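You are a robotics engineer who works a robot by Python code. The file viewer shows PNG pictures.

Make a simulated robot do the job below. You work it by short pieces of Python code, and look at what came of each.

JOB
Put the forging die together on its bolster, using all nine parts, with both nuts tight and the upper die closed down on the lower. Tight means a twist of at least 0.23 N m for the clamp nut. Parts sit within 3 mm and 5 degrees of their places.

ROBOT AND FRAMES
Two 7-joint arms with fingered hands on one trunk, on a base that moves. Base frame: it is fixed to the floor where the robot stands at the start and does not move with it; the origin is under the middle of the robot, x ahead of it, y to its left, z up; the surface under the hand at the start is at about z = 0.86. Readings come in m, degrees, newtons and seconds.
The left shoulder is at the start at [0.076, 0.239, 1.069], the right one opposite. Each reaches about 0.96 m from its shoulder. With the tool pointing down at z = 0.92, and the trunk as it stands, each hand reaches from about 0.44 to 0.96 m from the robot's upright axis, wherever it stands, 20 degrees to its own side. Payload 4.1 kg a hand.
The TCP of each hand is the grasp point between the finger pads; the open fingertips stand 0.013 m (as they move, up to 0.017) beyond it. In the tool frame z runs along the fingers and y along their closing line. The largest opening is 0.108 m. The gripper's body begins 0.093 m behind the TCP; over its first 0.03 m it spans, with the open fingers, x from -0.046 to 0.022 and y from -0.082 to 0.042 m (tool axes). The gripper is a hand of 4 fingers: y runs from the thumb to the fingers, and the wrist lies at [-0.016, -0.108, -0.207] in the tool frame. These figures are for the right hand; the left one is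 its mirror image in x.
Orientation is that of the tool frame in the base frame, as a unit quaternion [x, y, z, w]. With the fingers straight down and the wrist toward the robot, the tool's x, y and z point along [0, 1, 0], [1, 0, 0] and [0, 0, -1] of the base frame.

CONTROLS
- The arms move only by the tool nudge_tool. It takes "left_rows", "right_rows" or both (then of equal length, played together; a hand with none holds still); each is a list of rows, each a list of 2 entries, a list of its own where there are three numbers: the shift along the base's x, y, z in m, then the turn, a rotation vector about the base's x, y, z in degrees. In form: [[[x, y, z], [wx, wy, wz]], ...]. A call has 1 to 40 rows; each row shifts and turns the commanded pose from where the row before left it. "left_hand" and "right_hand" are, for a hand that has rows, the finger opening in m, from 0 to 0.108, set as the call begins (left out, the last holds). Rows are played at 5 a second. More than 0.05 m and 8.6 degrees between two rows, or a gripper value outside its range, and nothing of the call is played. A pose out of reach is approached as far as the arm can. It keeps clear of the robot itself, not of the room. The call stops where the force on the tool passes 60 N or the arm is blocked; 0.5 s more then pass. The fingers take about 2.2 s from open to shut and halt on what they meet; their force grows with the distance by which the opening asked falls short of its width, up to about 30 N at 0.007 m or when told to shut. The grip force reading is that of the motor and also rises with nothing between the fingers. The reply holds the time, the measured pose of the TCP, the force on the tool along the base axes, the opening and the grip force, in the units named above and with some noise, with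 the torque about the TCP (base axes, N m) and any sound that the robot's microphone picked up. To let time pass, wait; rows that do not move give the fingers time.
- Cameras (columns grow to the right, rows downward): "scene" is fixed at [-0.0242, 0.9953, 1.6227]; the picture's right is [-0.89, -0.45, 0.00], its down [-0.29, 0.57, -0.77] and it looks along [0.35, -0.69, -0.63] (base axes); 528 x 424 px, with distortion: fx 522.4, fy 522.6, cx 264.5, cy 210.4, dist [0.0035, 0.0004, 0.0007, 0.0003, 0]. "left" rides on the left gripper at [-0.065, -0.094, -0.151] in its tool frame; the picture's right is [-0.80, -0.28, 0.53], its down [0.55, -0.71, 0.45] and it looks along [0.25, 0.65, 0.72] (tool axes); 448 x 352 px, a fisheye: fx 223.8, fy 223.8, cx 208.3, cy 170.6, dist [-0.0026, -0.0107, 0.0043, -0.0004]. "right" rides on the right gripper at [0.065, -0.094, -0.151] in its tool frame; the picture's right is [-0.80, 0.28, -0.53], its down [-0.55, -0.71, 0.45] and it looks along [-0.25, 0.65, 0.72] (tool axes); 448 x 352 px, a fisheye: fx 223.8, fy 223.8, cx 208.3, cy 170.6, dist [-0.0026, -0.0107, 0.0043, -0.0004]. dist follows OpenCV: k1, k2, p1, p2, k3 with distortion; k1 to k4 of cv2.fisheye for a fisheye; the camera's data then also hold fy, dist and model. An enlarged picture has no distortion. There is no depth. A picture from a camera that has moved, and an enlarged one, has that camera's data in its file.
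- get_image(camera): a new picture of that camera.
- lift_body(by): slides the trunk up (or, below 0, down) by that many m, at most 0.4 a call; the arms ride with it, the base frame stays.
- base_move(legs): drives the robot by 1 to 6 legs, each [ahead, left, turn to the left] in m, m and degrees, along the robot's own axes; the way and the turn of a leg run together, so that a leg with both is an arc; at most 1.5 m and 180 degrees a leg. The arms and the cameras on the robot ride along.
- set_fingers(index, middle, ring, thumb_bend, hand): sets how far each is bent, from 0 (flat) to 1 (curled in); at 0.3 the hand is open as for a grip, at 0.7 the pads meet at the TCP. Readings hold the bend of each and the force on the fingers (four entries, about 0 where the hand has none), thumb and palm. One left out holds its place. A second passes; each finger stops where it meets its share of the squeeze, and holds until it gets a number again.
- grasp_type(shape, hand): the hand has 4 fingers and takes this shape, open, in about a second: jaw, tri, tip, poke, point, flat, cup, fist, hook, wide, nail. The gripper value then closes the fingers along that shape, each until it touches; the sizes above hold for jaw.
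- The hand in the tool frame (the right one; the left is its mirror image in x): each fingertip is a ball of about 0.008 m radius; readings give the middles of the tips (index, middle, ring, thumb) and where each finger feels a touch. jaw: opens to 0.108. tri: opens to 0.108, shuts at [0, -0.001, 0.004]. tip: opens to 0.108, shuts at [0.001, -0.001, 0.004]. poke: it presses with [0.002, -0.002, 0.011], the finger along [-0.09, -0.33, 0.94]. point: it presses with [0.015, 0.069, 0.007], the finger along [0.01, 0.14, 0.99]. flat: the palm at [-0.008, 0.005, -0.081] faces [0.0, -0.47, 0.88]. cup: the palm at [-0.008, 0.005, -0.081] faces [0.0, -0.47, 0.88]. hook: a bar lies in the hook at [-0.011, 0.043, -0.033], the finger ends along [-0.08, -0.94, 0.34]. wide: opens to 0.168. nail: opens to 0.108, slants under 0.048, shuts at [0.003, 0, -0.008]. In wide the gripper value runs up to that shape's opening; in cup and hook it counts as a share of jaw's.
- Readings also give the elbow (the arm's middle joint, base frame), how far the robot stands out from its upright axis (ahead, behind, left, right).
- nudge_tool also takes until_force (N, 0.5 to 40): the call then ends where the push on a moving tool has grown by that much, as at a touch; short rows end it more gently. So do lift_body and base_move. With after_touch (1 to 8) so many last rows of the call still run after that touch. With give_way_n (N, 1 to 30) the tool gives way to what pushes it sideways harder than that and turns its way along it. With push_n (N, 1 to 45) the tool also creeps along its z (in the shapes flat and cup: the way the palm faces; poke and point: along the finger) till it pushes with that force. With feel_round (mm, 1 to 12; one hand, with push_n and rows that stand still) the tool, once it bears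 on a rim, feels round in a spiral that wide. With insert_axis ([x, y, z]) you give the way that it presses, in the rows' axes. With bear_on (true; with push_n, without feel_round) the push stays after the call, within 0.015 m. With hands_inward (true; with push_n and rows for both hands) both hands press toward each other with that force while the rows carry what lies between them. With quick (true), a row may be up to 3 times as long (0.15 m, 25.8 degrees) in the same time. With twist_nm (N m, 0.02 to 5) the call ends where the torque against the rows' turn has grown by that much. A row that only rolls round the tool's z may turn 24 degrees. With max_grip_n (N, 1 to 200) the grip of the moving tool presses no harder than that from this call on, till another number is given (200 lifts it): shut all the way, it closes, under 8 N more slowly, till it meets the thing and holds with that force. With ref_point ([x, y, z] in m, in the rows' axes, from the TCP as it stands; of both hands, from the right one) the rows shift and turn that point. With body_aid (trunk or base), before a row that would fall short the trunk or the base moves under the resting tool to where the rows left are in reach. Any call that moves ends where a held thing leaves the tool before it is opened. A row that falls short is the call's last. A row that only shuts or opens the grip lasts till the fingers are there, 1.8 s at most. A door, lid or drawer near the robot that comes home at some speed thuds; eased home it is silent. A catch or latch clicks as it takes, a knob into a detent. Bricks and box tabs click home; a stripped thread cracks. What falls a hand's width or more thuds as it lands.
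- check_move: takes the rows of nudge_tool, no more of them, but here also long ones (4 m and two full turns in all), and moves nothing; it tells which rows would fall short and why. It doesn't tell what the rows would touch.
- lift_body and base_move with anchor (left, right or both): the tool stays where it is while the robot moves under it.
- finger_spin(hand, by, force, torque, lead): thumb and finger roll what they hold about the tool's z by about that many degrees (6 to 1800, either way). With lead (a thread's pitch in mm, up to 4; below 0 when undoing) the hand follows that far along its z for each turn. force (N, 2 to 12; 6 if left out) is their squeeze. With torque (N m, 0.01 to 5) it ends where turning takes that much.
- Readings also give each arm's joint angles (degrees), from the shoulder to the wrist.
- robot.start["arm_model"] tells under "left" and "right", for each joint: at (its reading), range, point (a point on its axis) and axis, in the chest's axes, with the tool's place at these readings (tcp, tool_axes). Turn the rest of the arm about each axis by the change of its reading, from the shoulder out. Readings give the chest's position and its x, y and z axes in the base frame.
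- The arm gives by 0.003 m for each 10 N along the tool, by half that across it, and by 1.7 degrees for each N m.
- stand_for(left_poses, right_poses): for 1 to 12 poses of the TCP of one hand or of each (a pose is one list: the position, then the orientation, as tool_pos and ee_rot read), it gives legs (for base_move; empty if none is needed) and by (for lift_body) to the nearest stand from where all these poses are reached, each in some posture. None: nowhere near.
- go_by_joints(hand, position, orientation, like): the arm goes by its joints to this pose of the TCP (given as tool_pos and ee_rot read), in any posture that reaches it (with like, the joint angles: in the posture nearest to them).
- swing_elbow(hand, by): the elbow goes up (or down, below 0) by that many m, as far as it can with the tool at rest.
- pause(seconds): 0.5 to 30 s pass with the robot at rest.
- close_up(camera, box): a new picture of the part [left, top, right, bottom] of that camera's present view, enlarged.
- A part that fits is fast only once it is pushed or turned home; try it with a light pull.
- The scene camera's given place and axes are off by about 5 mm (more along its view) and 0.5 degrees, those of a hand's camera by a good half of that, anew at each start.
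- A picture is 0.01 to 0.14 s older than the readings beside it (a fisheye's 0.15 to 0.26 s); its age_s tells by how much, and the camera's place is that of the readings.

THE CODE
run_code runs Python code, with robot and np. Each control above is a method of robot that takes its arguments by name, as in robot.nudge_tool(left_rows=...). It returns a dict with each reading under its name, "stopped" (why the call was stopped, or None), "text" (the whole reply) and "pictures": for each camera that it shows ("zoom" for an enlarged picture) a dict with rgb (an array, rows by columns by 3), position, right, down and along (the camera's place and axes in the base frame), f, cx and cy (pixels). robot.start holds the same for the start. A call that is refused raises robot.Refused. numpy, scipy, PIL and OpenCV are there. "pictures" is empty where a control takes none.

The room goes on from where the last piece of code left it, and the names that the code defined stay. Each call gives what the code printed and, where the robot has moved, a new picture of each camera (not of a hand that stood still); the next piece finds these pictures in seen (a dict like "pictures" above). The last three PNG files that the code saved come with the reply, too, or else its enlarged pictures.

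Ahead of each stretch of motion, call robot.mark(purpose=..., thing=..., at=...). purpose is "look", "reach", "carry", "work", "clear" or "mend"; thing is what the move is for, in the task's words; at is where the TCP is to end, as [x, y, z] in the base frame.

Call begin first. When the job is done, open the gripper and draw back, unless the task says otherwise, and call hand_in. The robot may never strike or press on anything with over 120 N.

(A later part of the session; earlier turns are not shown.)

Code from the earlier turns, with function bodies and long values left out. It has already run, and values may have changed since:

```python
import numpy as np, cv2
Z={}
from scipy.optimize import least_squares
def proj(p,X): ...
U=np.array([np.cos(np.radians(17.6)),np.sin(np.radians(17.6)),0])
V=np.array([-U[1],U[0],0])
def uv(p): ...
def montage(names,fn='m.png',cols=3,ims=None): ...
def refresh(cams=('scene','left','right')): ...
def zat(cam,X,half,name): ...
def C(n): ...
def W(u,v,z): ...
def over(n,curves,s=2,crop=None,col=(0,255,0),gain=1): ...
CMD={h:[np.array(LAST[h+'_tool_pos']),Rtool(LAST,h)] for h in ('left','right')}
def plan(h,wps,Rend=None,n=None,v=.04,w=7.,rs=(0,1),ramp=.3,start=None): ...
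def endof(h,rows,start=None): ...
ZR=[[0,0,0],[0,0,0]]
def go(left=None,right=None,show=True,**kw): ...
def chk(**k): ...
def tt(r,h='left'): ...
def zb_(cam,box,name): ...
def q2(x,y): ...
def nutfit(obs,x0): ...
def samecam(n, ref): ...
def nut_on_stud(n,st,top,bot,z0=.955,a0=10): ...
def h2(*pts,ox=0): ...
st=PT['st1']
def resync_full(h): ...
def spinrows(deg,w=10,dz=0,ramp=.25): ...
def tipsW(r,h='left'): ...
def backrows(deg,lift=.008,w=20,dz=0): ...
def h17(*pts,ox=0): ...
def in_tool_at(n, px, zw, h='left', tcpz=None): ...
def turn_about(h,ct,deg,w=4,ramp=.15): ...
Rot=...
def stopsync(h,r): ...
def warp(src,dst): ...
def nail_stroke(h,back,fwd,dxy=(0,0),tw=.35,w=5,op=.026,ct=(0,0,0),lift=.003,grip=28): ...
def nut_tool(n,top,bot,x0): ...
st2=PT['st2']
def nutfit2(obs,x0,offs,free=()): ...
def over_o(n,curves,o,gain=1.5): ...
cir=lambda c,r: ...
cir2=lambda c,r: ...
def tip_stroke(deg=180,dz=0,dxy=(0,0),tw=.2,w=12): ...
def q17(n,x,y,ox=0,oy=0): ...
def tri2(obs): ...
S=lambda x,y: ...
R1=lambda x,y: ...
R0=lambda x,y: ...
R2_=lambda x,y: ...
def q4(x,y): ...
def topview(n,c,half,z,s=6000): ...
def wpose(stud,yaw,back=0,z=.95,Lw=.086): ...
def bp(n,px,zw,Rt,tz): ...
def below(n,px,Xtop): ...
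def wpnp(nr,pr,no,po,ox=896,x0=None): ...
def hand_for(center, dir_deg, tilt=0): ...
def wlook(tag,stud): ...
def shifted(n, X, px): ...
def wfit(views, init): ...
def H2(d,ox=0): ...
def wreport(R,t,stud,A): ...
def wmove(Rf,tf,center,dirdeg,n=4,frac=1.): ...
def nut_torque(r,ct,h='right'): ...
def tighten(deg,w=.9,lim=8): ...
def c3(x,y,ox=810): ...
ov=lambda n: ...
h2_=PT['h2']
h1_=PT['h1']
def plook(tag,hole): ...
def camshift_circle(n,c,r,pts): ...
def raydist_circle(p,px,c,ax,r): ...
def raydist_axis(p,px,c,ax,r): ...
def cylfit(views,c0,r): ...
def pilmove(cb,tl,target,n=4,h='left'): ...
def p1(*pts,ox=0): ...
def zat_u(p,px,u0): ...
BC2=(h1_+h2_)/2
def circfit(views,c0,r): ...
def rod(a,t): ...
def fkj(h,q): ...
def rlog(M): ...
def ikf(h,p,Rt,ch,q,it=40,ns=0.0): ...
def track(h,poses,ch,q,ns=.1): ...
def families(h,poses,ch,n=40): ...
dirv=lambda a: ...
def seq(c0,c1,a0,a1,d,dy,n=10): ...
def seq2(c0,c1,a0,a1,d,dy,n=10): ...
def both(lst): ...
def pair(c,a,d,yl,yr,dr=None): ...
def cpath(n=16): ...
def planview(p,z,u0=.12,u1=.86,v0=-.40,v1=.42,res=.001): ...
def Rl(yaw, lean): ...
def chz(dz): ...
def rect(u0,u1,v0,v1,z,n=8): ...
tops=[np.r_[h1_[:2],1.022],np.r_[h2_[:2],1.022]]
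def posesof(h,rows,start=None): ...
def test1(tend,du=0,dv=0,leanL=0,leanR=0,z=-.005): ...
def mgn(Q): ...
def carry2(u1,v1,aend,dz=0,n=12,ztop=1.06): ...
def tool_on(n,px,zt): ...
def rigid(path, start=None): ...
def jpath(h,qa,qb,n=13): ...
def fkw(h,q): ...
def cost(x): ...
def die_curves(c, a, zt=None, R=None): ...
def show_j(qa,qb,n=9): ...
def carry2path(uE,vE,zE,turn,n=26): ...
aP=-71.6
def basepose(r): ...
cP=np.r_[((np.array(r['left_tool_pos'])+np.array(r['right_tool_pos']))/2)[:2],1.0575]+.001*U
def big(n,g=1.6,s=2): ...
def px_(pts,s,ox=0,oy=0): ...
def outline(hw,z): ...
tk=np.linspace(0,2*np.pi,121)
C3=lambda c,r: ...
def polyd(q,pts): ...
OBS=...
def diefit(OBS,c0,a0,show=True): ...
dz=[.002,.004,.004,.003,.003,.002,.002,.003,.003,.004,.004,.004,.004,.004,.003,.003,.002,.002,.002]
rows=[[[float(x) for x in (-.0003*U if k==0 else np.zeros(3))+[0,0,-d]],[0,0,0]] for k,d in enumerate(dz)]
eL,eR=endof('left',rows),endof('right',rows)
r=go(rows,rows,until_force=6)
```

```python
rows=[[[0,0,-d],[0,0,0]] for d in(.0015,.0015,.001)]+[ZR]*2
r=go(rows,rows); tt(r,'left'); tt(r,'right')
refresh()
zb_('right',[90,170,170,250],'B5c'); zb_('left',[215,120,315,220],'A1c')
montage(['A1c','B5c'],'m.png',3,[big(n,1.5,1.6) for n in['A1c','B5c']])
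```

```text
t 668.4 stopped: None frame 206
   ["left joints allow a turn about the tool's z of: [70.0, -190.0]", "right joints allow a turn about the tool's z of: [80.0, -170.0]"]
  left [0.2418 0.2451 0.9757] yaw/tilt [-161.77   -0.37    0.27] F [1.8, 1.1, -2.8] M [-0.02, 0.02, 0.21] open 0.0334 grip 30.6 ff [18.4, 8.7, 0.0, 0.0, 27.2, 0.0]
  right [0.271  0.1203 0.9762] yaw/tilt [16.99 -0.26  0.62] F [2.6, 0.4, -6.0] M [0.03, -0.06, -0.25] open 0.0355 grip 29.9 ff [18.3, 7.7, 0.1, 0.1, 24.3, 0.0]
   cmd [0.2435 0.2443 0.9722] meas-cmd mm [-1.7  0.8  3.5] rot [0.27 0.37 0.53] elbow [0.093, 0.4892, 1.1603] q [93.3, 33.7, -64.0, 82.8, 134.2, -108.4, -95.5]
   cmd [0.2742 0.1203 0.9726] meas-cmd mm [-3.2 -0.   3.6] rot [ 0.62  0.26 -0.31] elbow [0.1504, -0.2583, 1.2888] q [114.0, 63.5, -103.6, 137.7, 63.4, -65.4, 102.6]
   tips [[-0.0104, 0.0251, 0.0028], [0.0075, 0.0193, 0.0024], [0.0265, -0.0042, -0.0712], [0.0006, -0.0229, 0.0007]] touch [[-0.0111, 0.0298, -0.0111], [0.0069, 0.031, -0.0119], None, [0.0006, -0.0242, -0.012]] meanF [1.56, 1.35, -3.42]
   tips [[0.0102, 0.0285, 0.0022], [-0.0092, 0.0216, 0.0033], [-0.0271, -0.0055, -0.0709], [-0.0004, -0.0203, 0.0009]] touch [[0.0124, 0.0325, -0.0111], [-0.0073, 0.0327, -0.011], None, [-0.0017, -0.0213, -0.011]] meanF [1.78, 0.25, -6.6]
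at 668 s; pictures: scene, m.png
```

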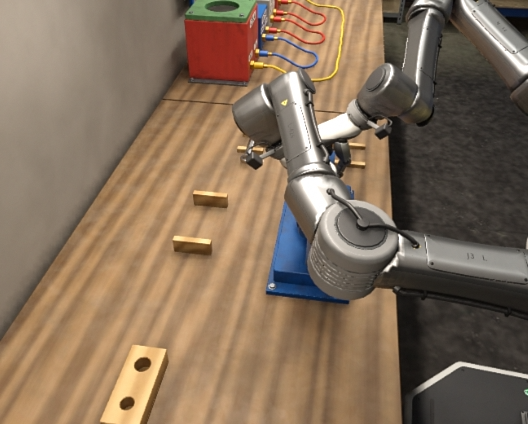

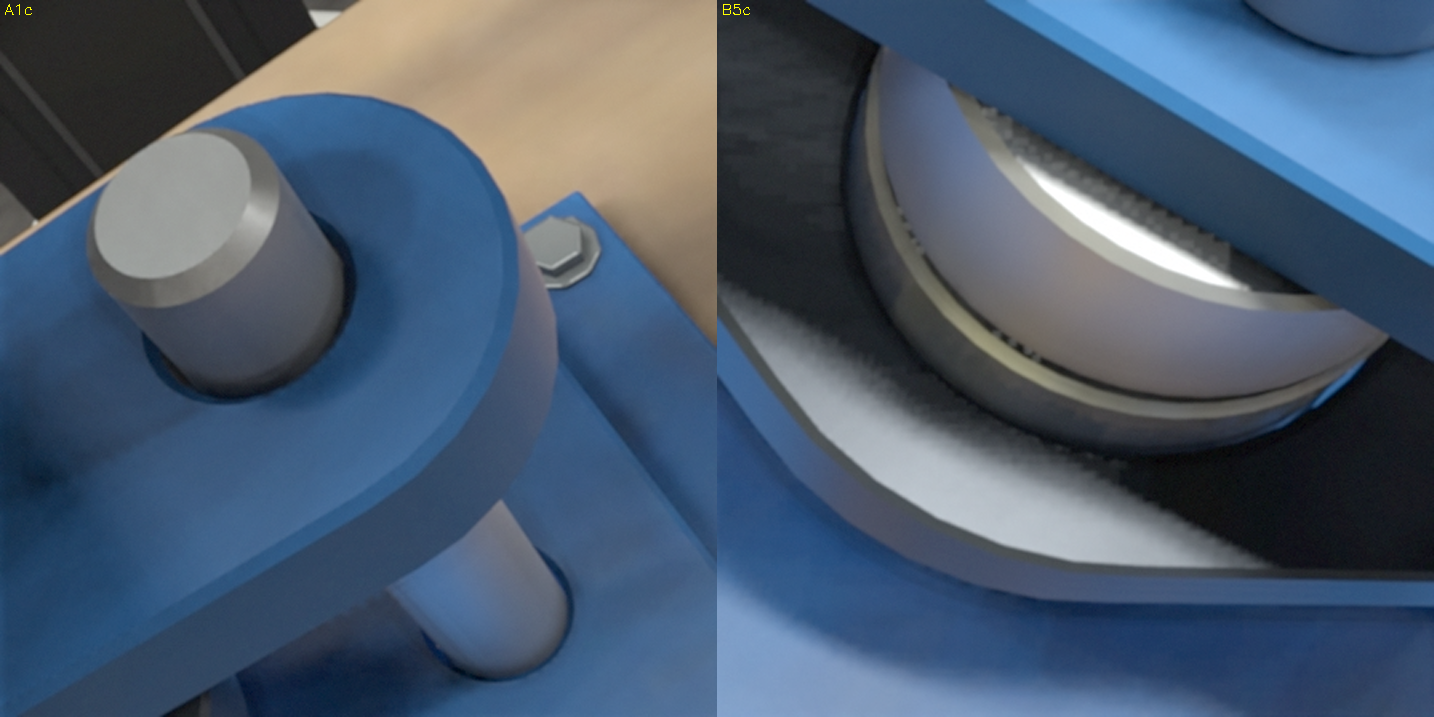

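```python
lift=[[[0,0,d],[0,0,0]] for d in(0,0,.001,.001,.002,.004,.011,.017)]
stR=endof('right',lift); stL=endof('left',lift)
fL=W(.28,.41,1.06); fR=W(.33,-.20,1.06)
pl=plan('left',[np.r_[CMD['left'][0][:2],1.05],np.r_[CMD['left'][0][:2],1.055]+.05*V-.01*U,fL],-95,v=.035,w=7.,rs=(.25,1),start=stL,ramp=.25)
pr=plan('right',[np.r_[CMD['right'][0][:2],1.06],np.r_[CMD['right'][0][:2],1.065]-.05*V+.015*U,fR],50,n=len(pl),rs=(.25,1),start=stR,ramp=.25)
rL=lift+pl; rR=lift+pr
c=chk(left_rows=rL,right_rows=rR); print(len(rL),c)
for (a,Ra),(b,Rb_) in list(zip(posesof('left',rL),posesof('right',rR)))[7::2]: print(uv(a).round(3),uv(b).round(3))
if c==['every row is in reach']:
    robot.mark(purpose='clear',thing='upper die',at=[float(x) for x in fL])
    r=go(rL,rR,left_hand=0.082,right_hand=0.082)
    refresh()
    X=np.r_[BC2[:2],.96]
    zat('left',X,70,'FL'); zat('right',X,70,'FR_'); zat('scene',X,70,'FS')
    montage(['FL','FR_','FS'],'m.png',3,[big(n,1.3,1.1) for n in['FL','FR_','FS']])
```

```text
28 ['every row is in reach']
[0.306 0.159 1.008] [0.298 0.032 1.009]
[0.306 0.159 1.019] [0.298 0.032 1.019]
[0.305 0.165 1.045] [0.298 0.03  1.046]
[0.299 0.198 1.054] [0.306 0.005 1.063]
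[0.295 0.233 1.055] [ 0.312 -0.029  1.064]
[0.292 0.267 1.056] [ 0.316 -0.062  1.063]
[0.289 0.302 1.057] [ 0.32  -0.096  1.063]
[0.286 0.337 1.058] [ 0.323 -0.129  1.062]
[0.283 0.372 1.059] [ 0.326 -0.163  1.061]
[0.281 0.399 1.06 ] [ 0.329 -0.19   1.06 ]
[0.28 0.41 1.06] [ 0.33 -0.2   1.06]
t 677.3 stopped: None frame 207
   ["left joints allow a turn about the tool's z of: [130.0, -210.0]", "right joints allow a turn about the tool's z of: [190.0, -170.0]"]
  left [0.1398 0.4763 1.0606] yaw/tilt [-94.82  -0.34   0.13] F [0.0, 0.9, -0.1] M [0.01, -0.01, -0.02] open 0.0811 grip 0.1 ff [0.0, 0.0, 0.0, 0.0, 0.1, 0.0]
  right [ 0.3708 -0.0908  1.0613] yaw/tilt [49.76 -0.54  0.2 ] F [-0.4, -0.1, 0.8] M [0.02, -0.01, -0.01] open 0.0808 grip 0.1 ff [0.0, 0.1, 0.1, 0.0, 0.0, 0.1]
   cmd [0.1429 0.4755 1.06  ] meas-cmd mm [-3.1  0.8  0.6] rot [0.13 0.34 0.19] elbow [-0.1555, 0.6944, 1.2132] q [90.0, 83.6, -62.5, 107.1, 143.3, -84.8, -58.0]
   cmd [ 0.375  -0.0909  1.06  ] meas-cmd mm [-4.2  0.1  1.3] rot [ 0.2   0.54 -0.24] elbow [0.0436, -0.4032, 1.2539] q [111.5, 90.8, -96.0, 113.7, 110.8, -52.6, 6.6]
at 677 s; pictures: scene, right, left, m.png
```

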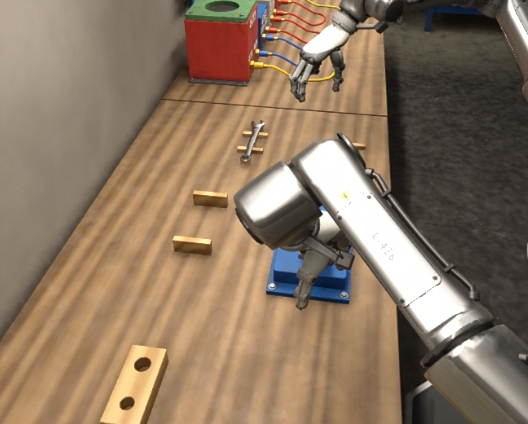

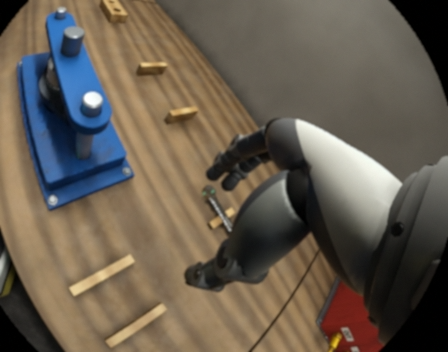

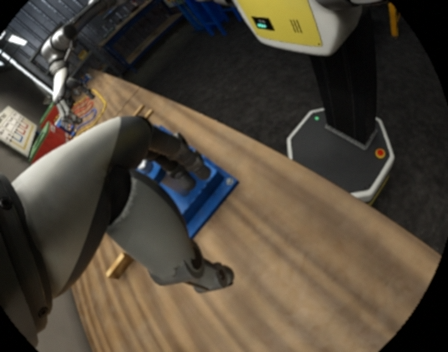

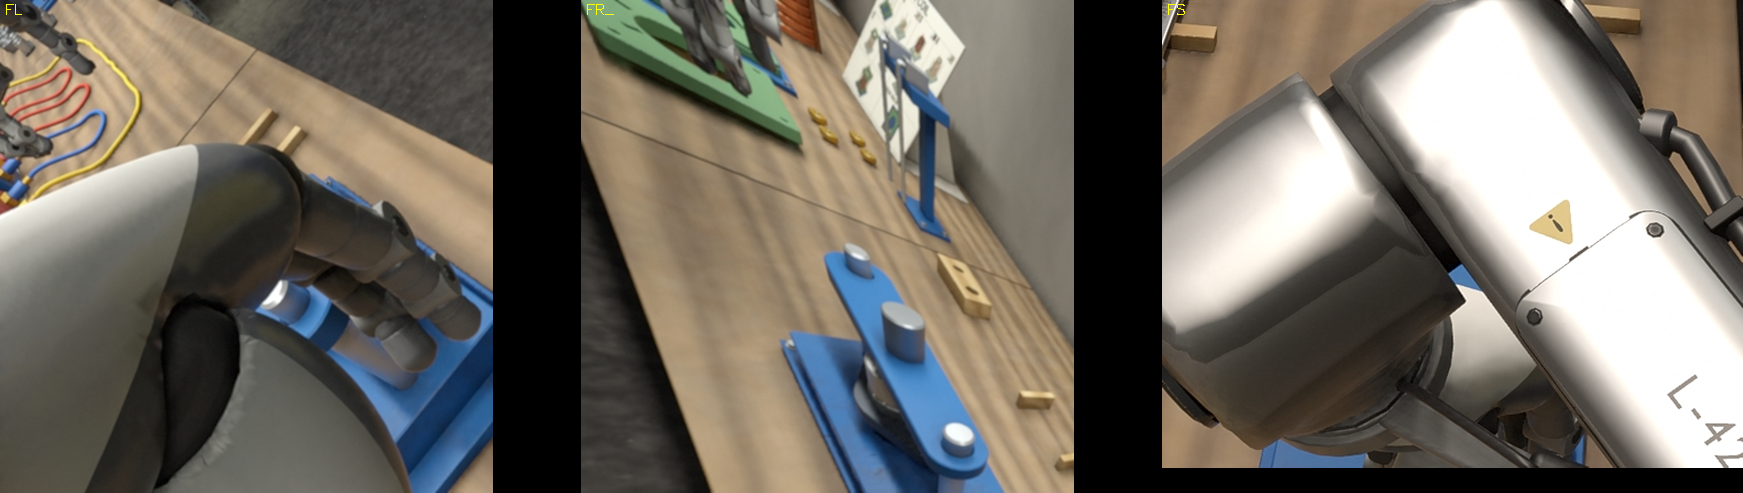

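```python
zb_('right',[30,50,90,125],'E1'); zb_('right',[60,80,125,165],'E2'); zb_('right',[40,0,100,60],'E3'); zb_('scene',[160,100,290,270],'E4')
cE=np.r_[BC2[:2],.9575+.027+.0191]
cv=die_curves(cE,-72.4)+[cir(tops[0],.008),cir(tops[1],.0105),cir(h2_,.014),cir(np.r_[BC2[:2],.9575],.0338)]
p=C('E2'); 
montage(['E1','E2'],'a.png',2,[big('E1',1.7,2),big('E2',1.4,2)])
montage(['E1','E2','E3','E4'],'b.png',2,[over(n,cv if n!='E4' else [],s=1,gain=1.3) for n in['E1','E2','E3','E4']])
```

```text
at 677 s; pictures: a.png, b.png
```

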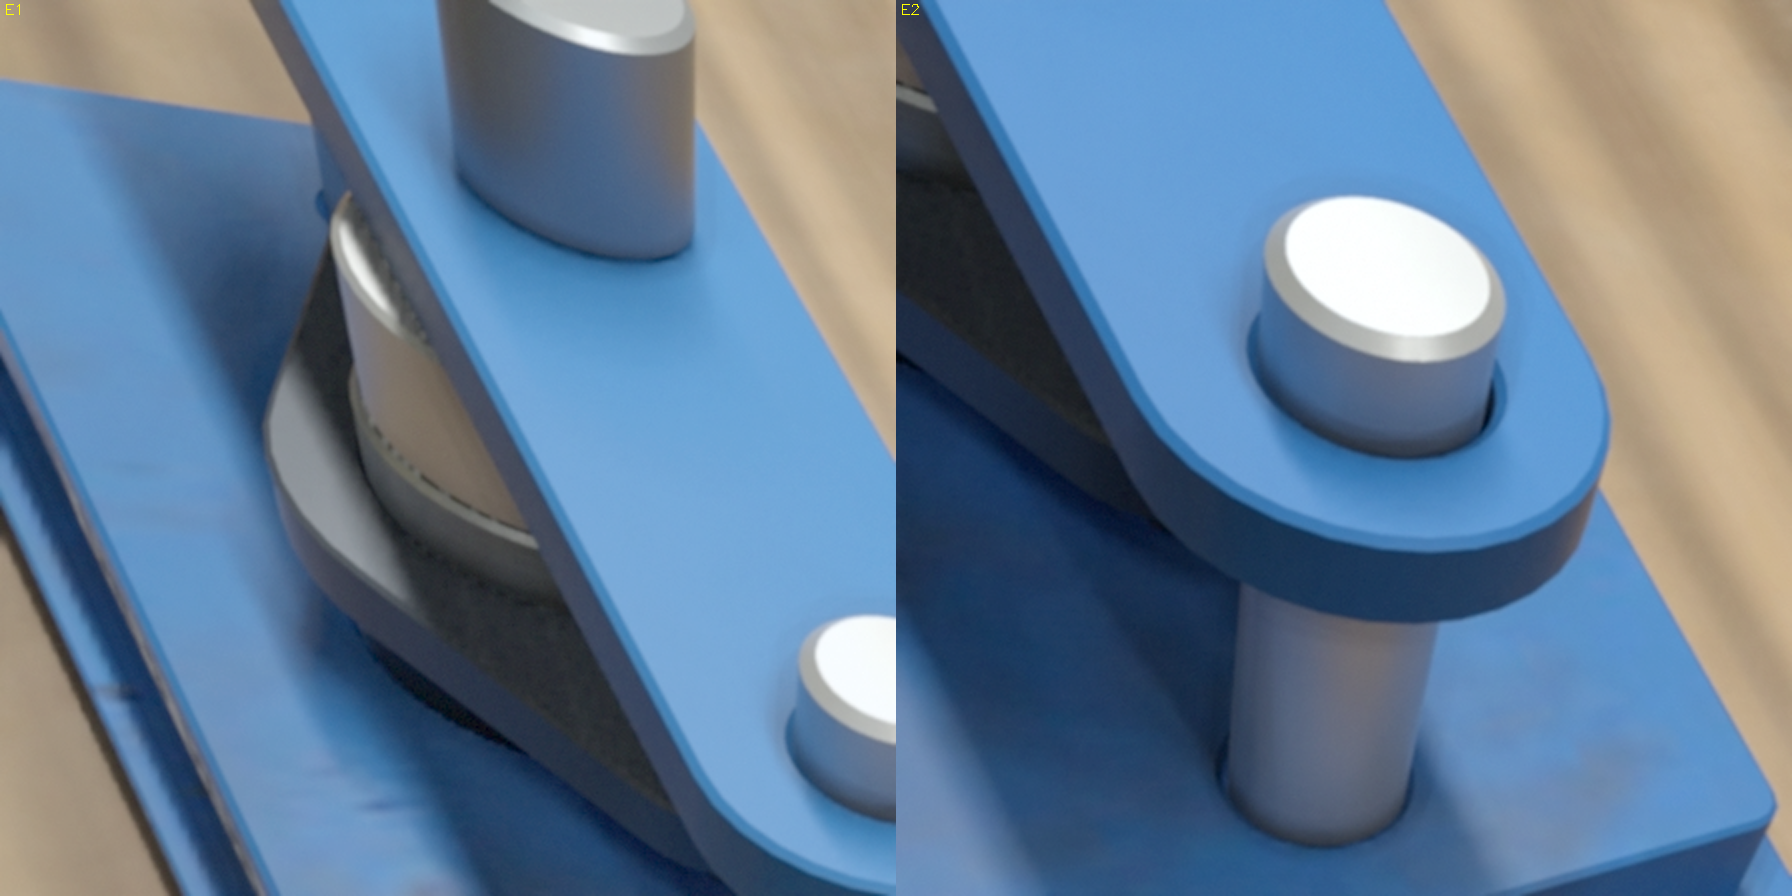

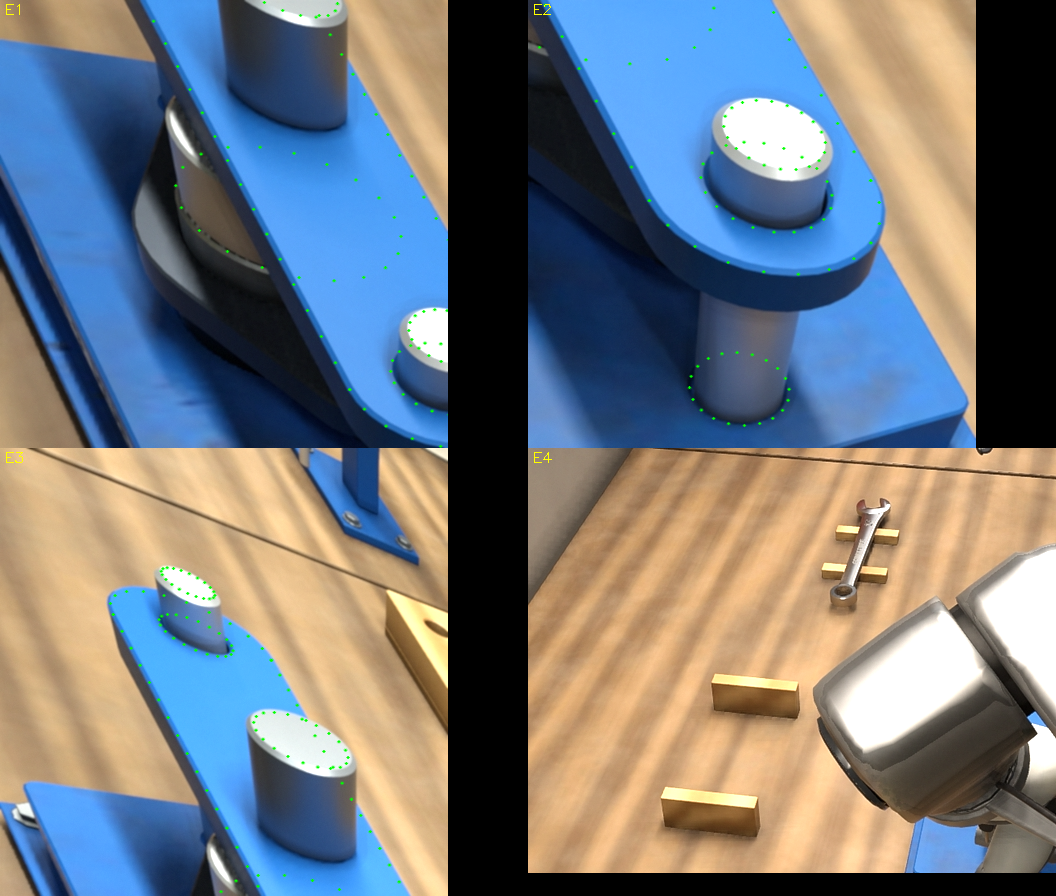

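Request:
hand_in()

```text
Handed in.
```

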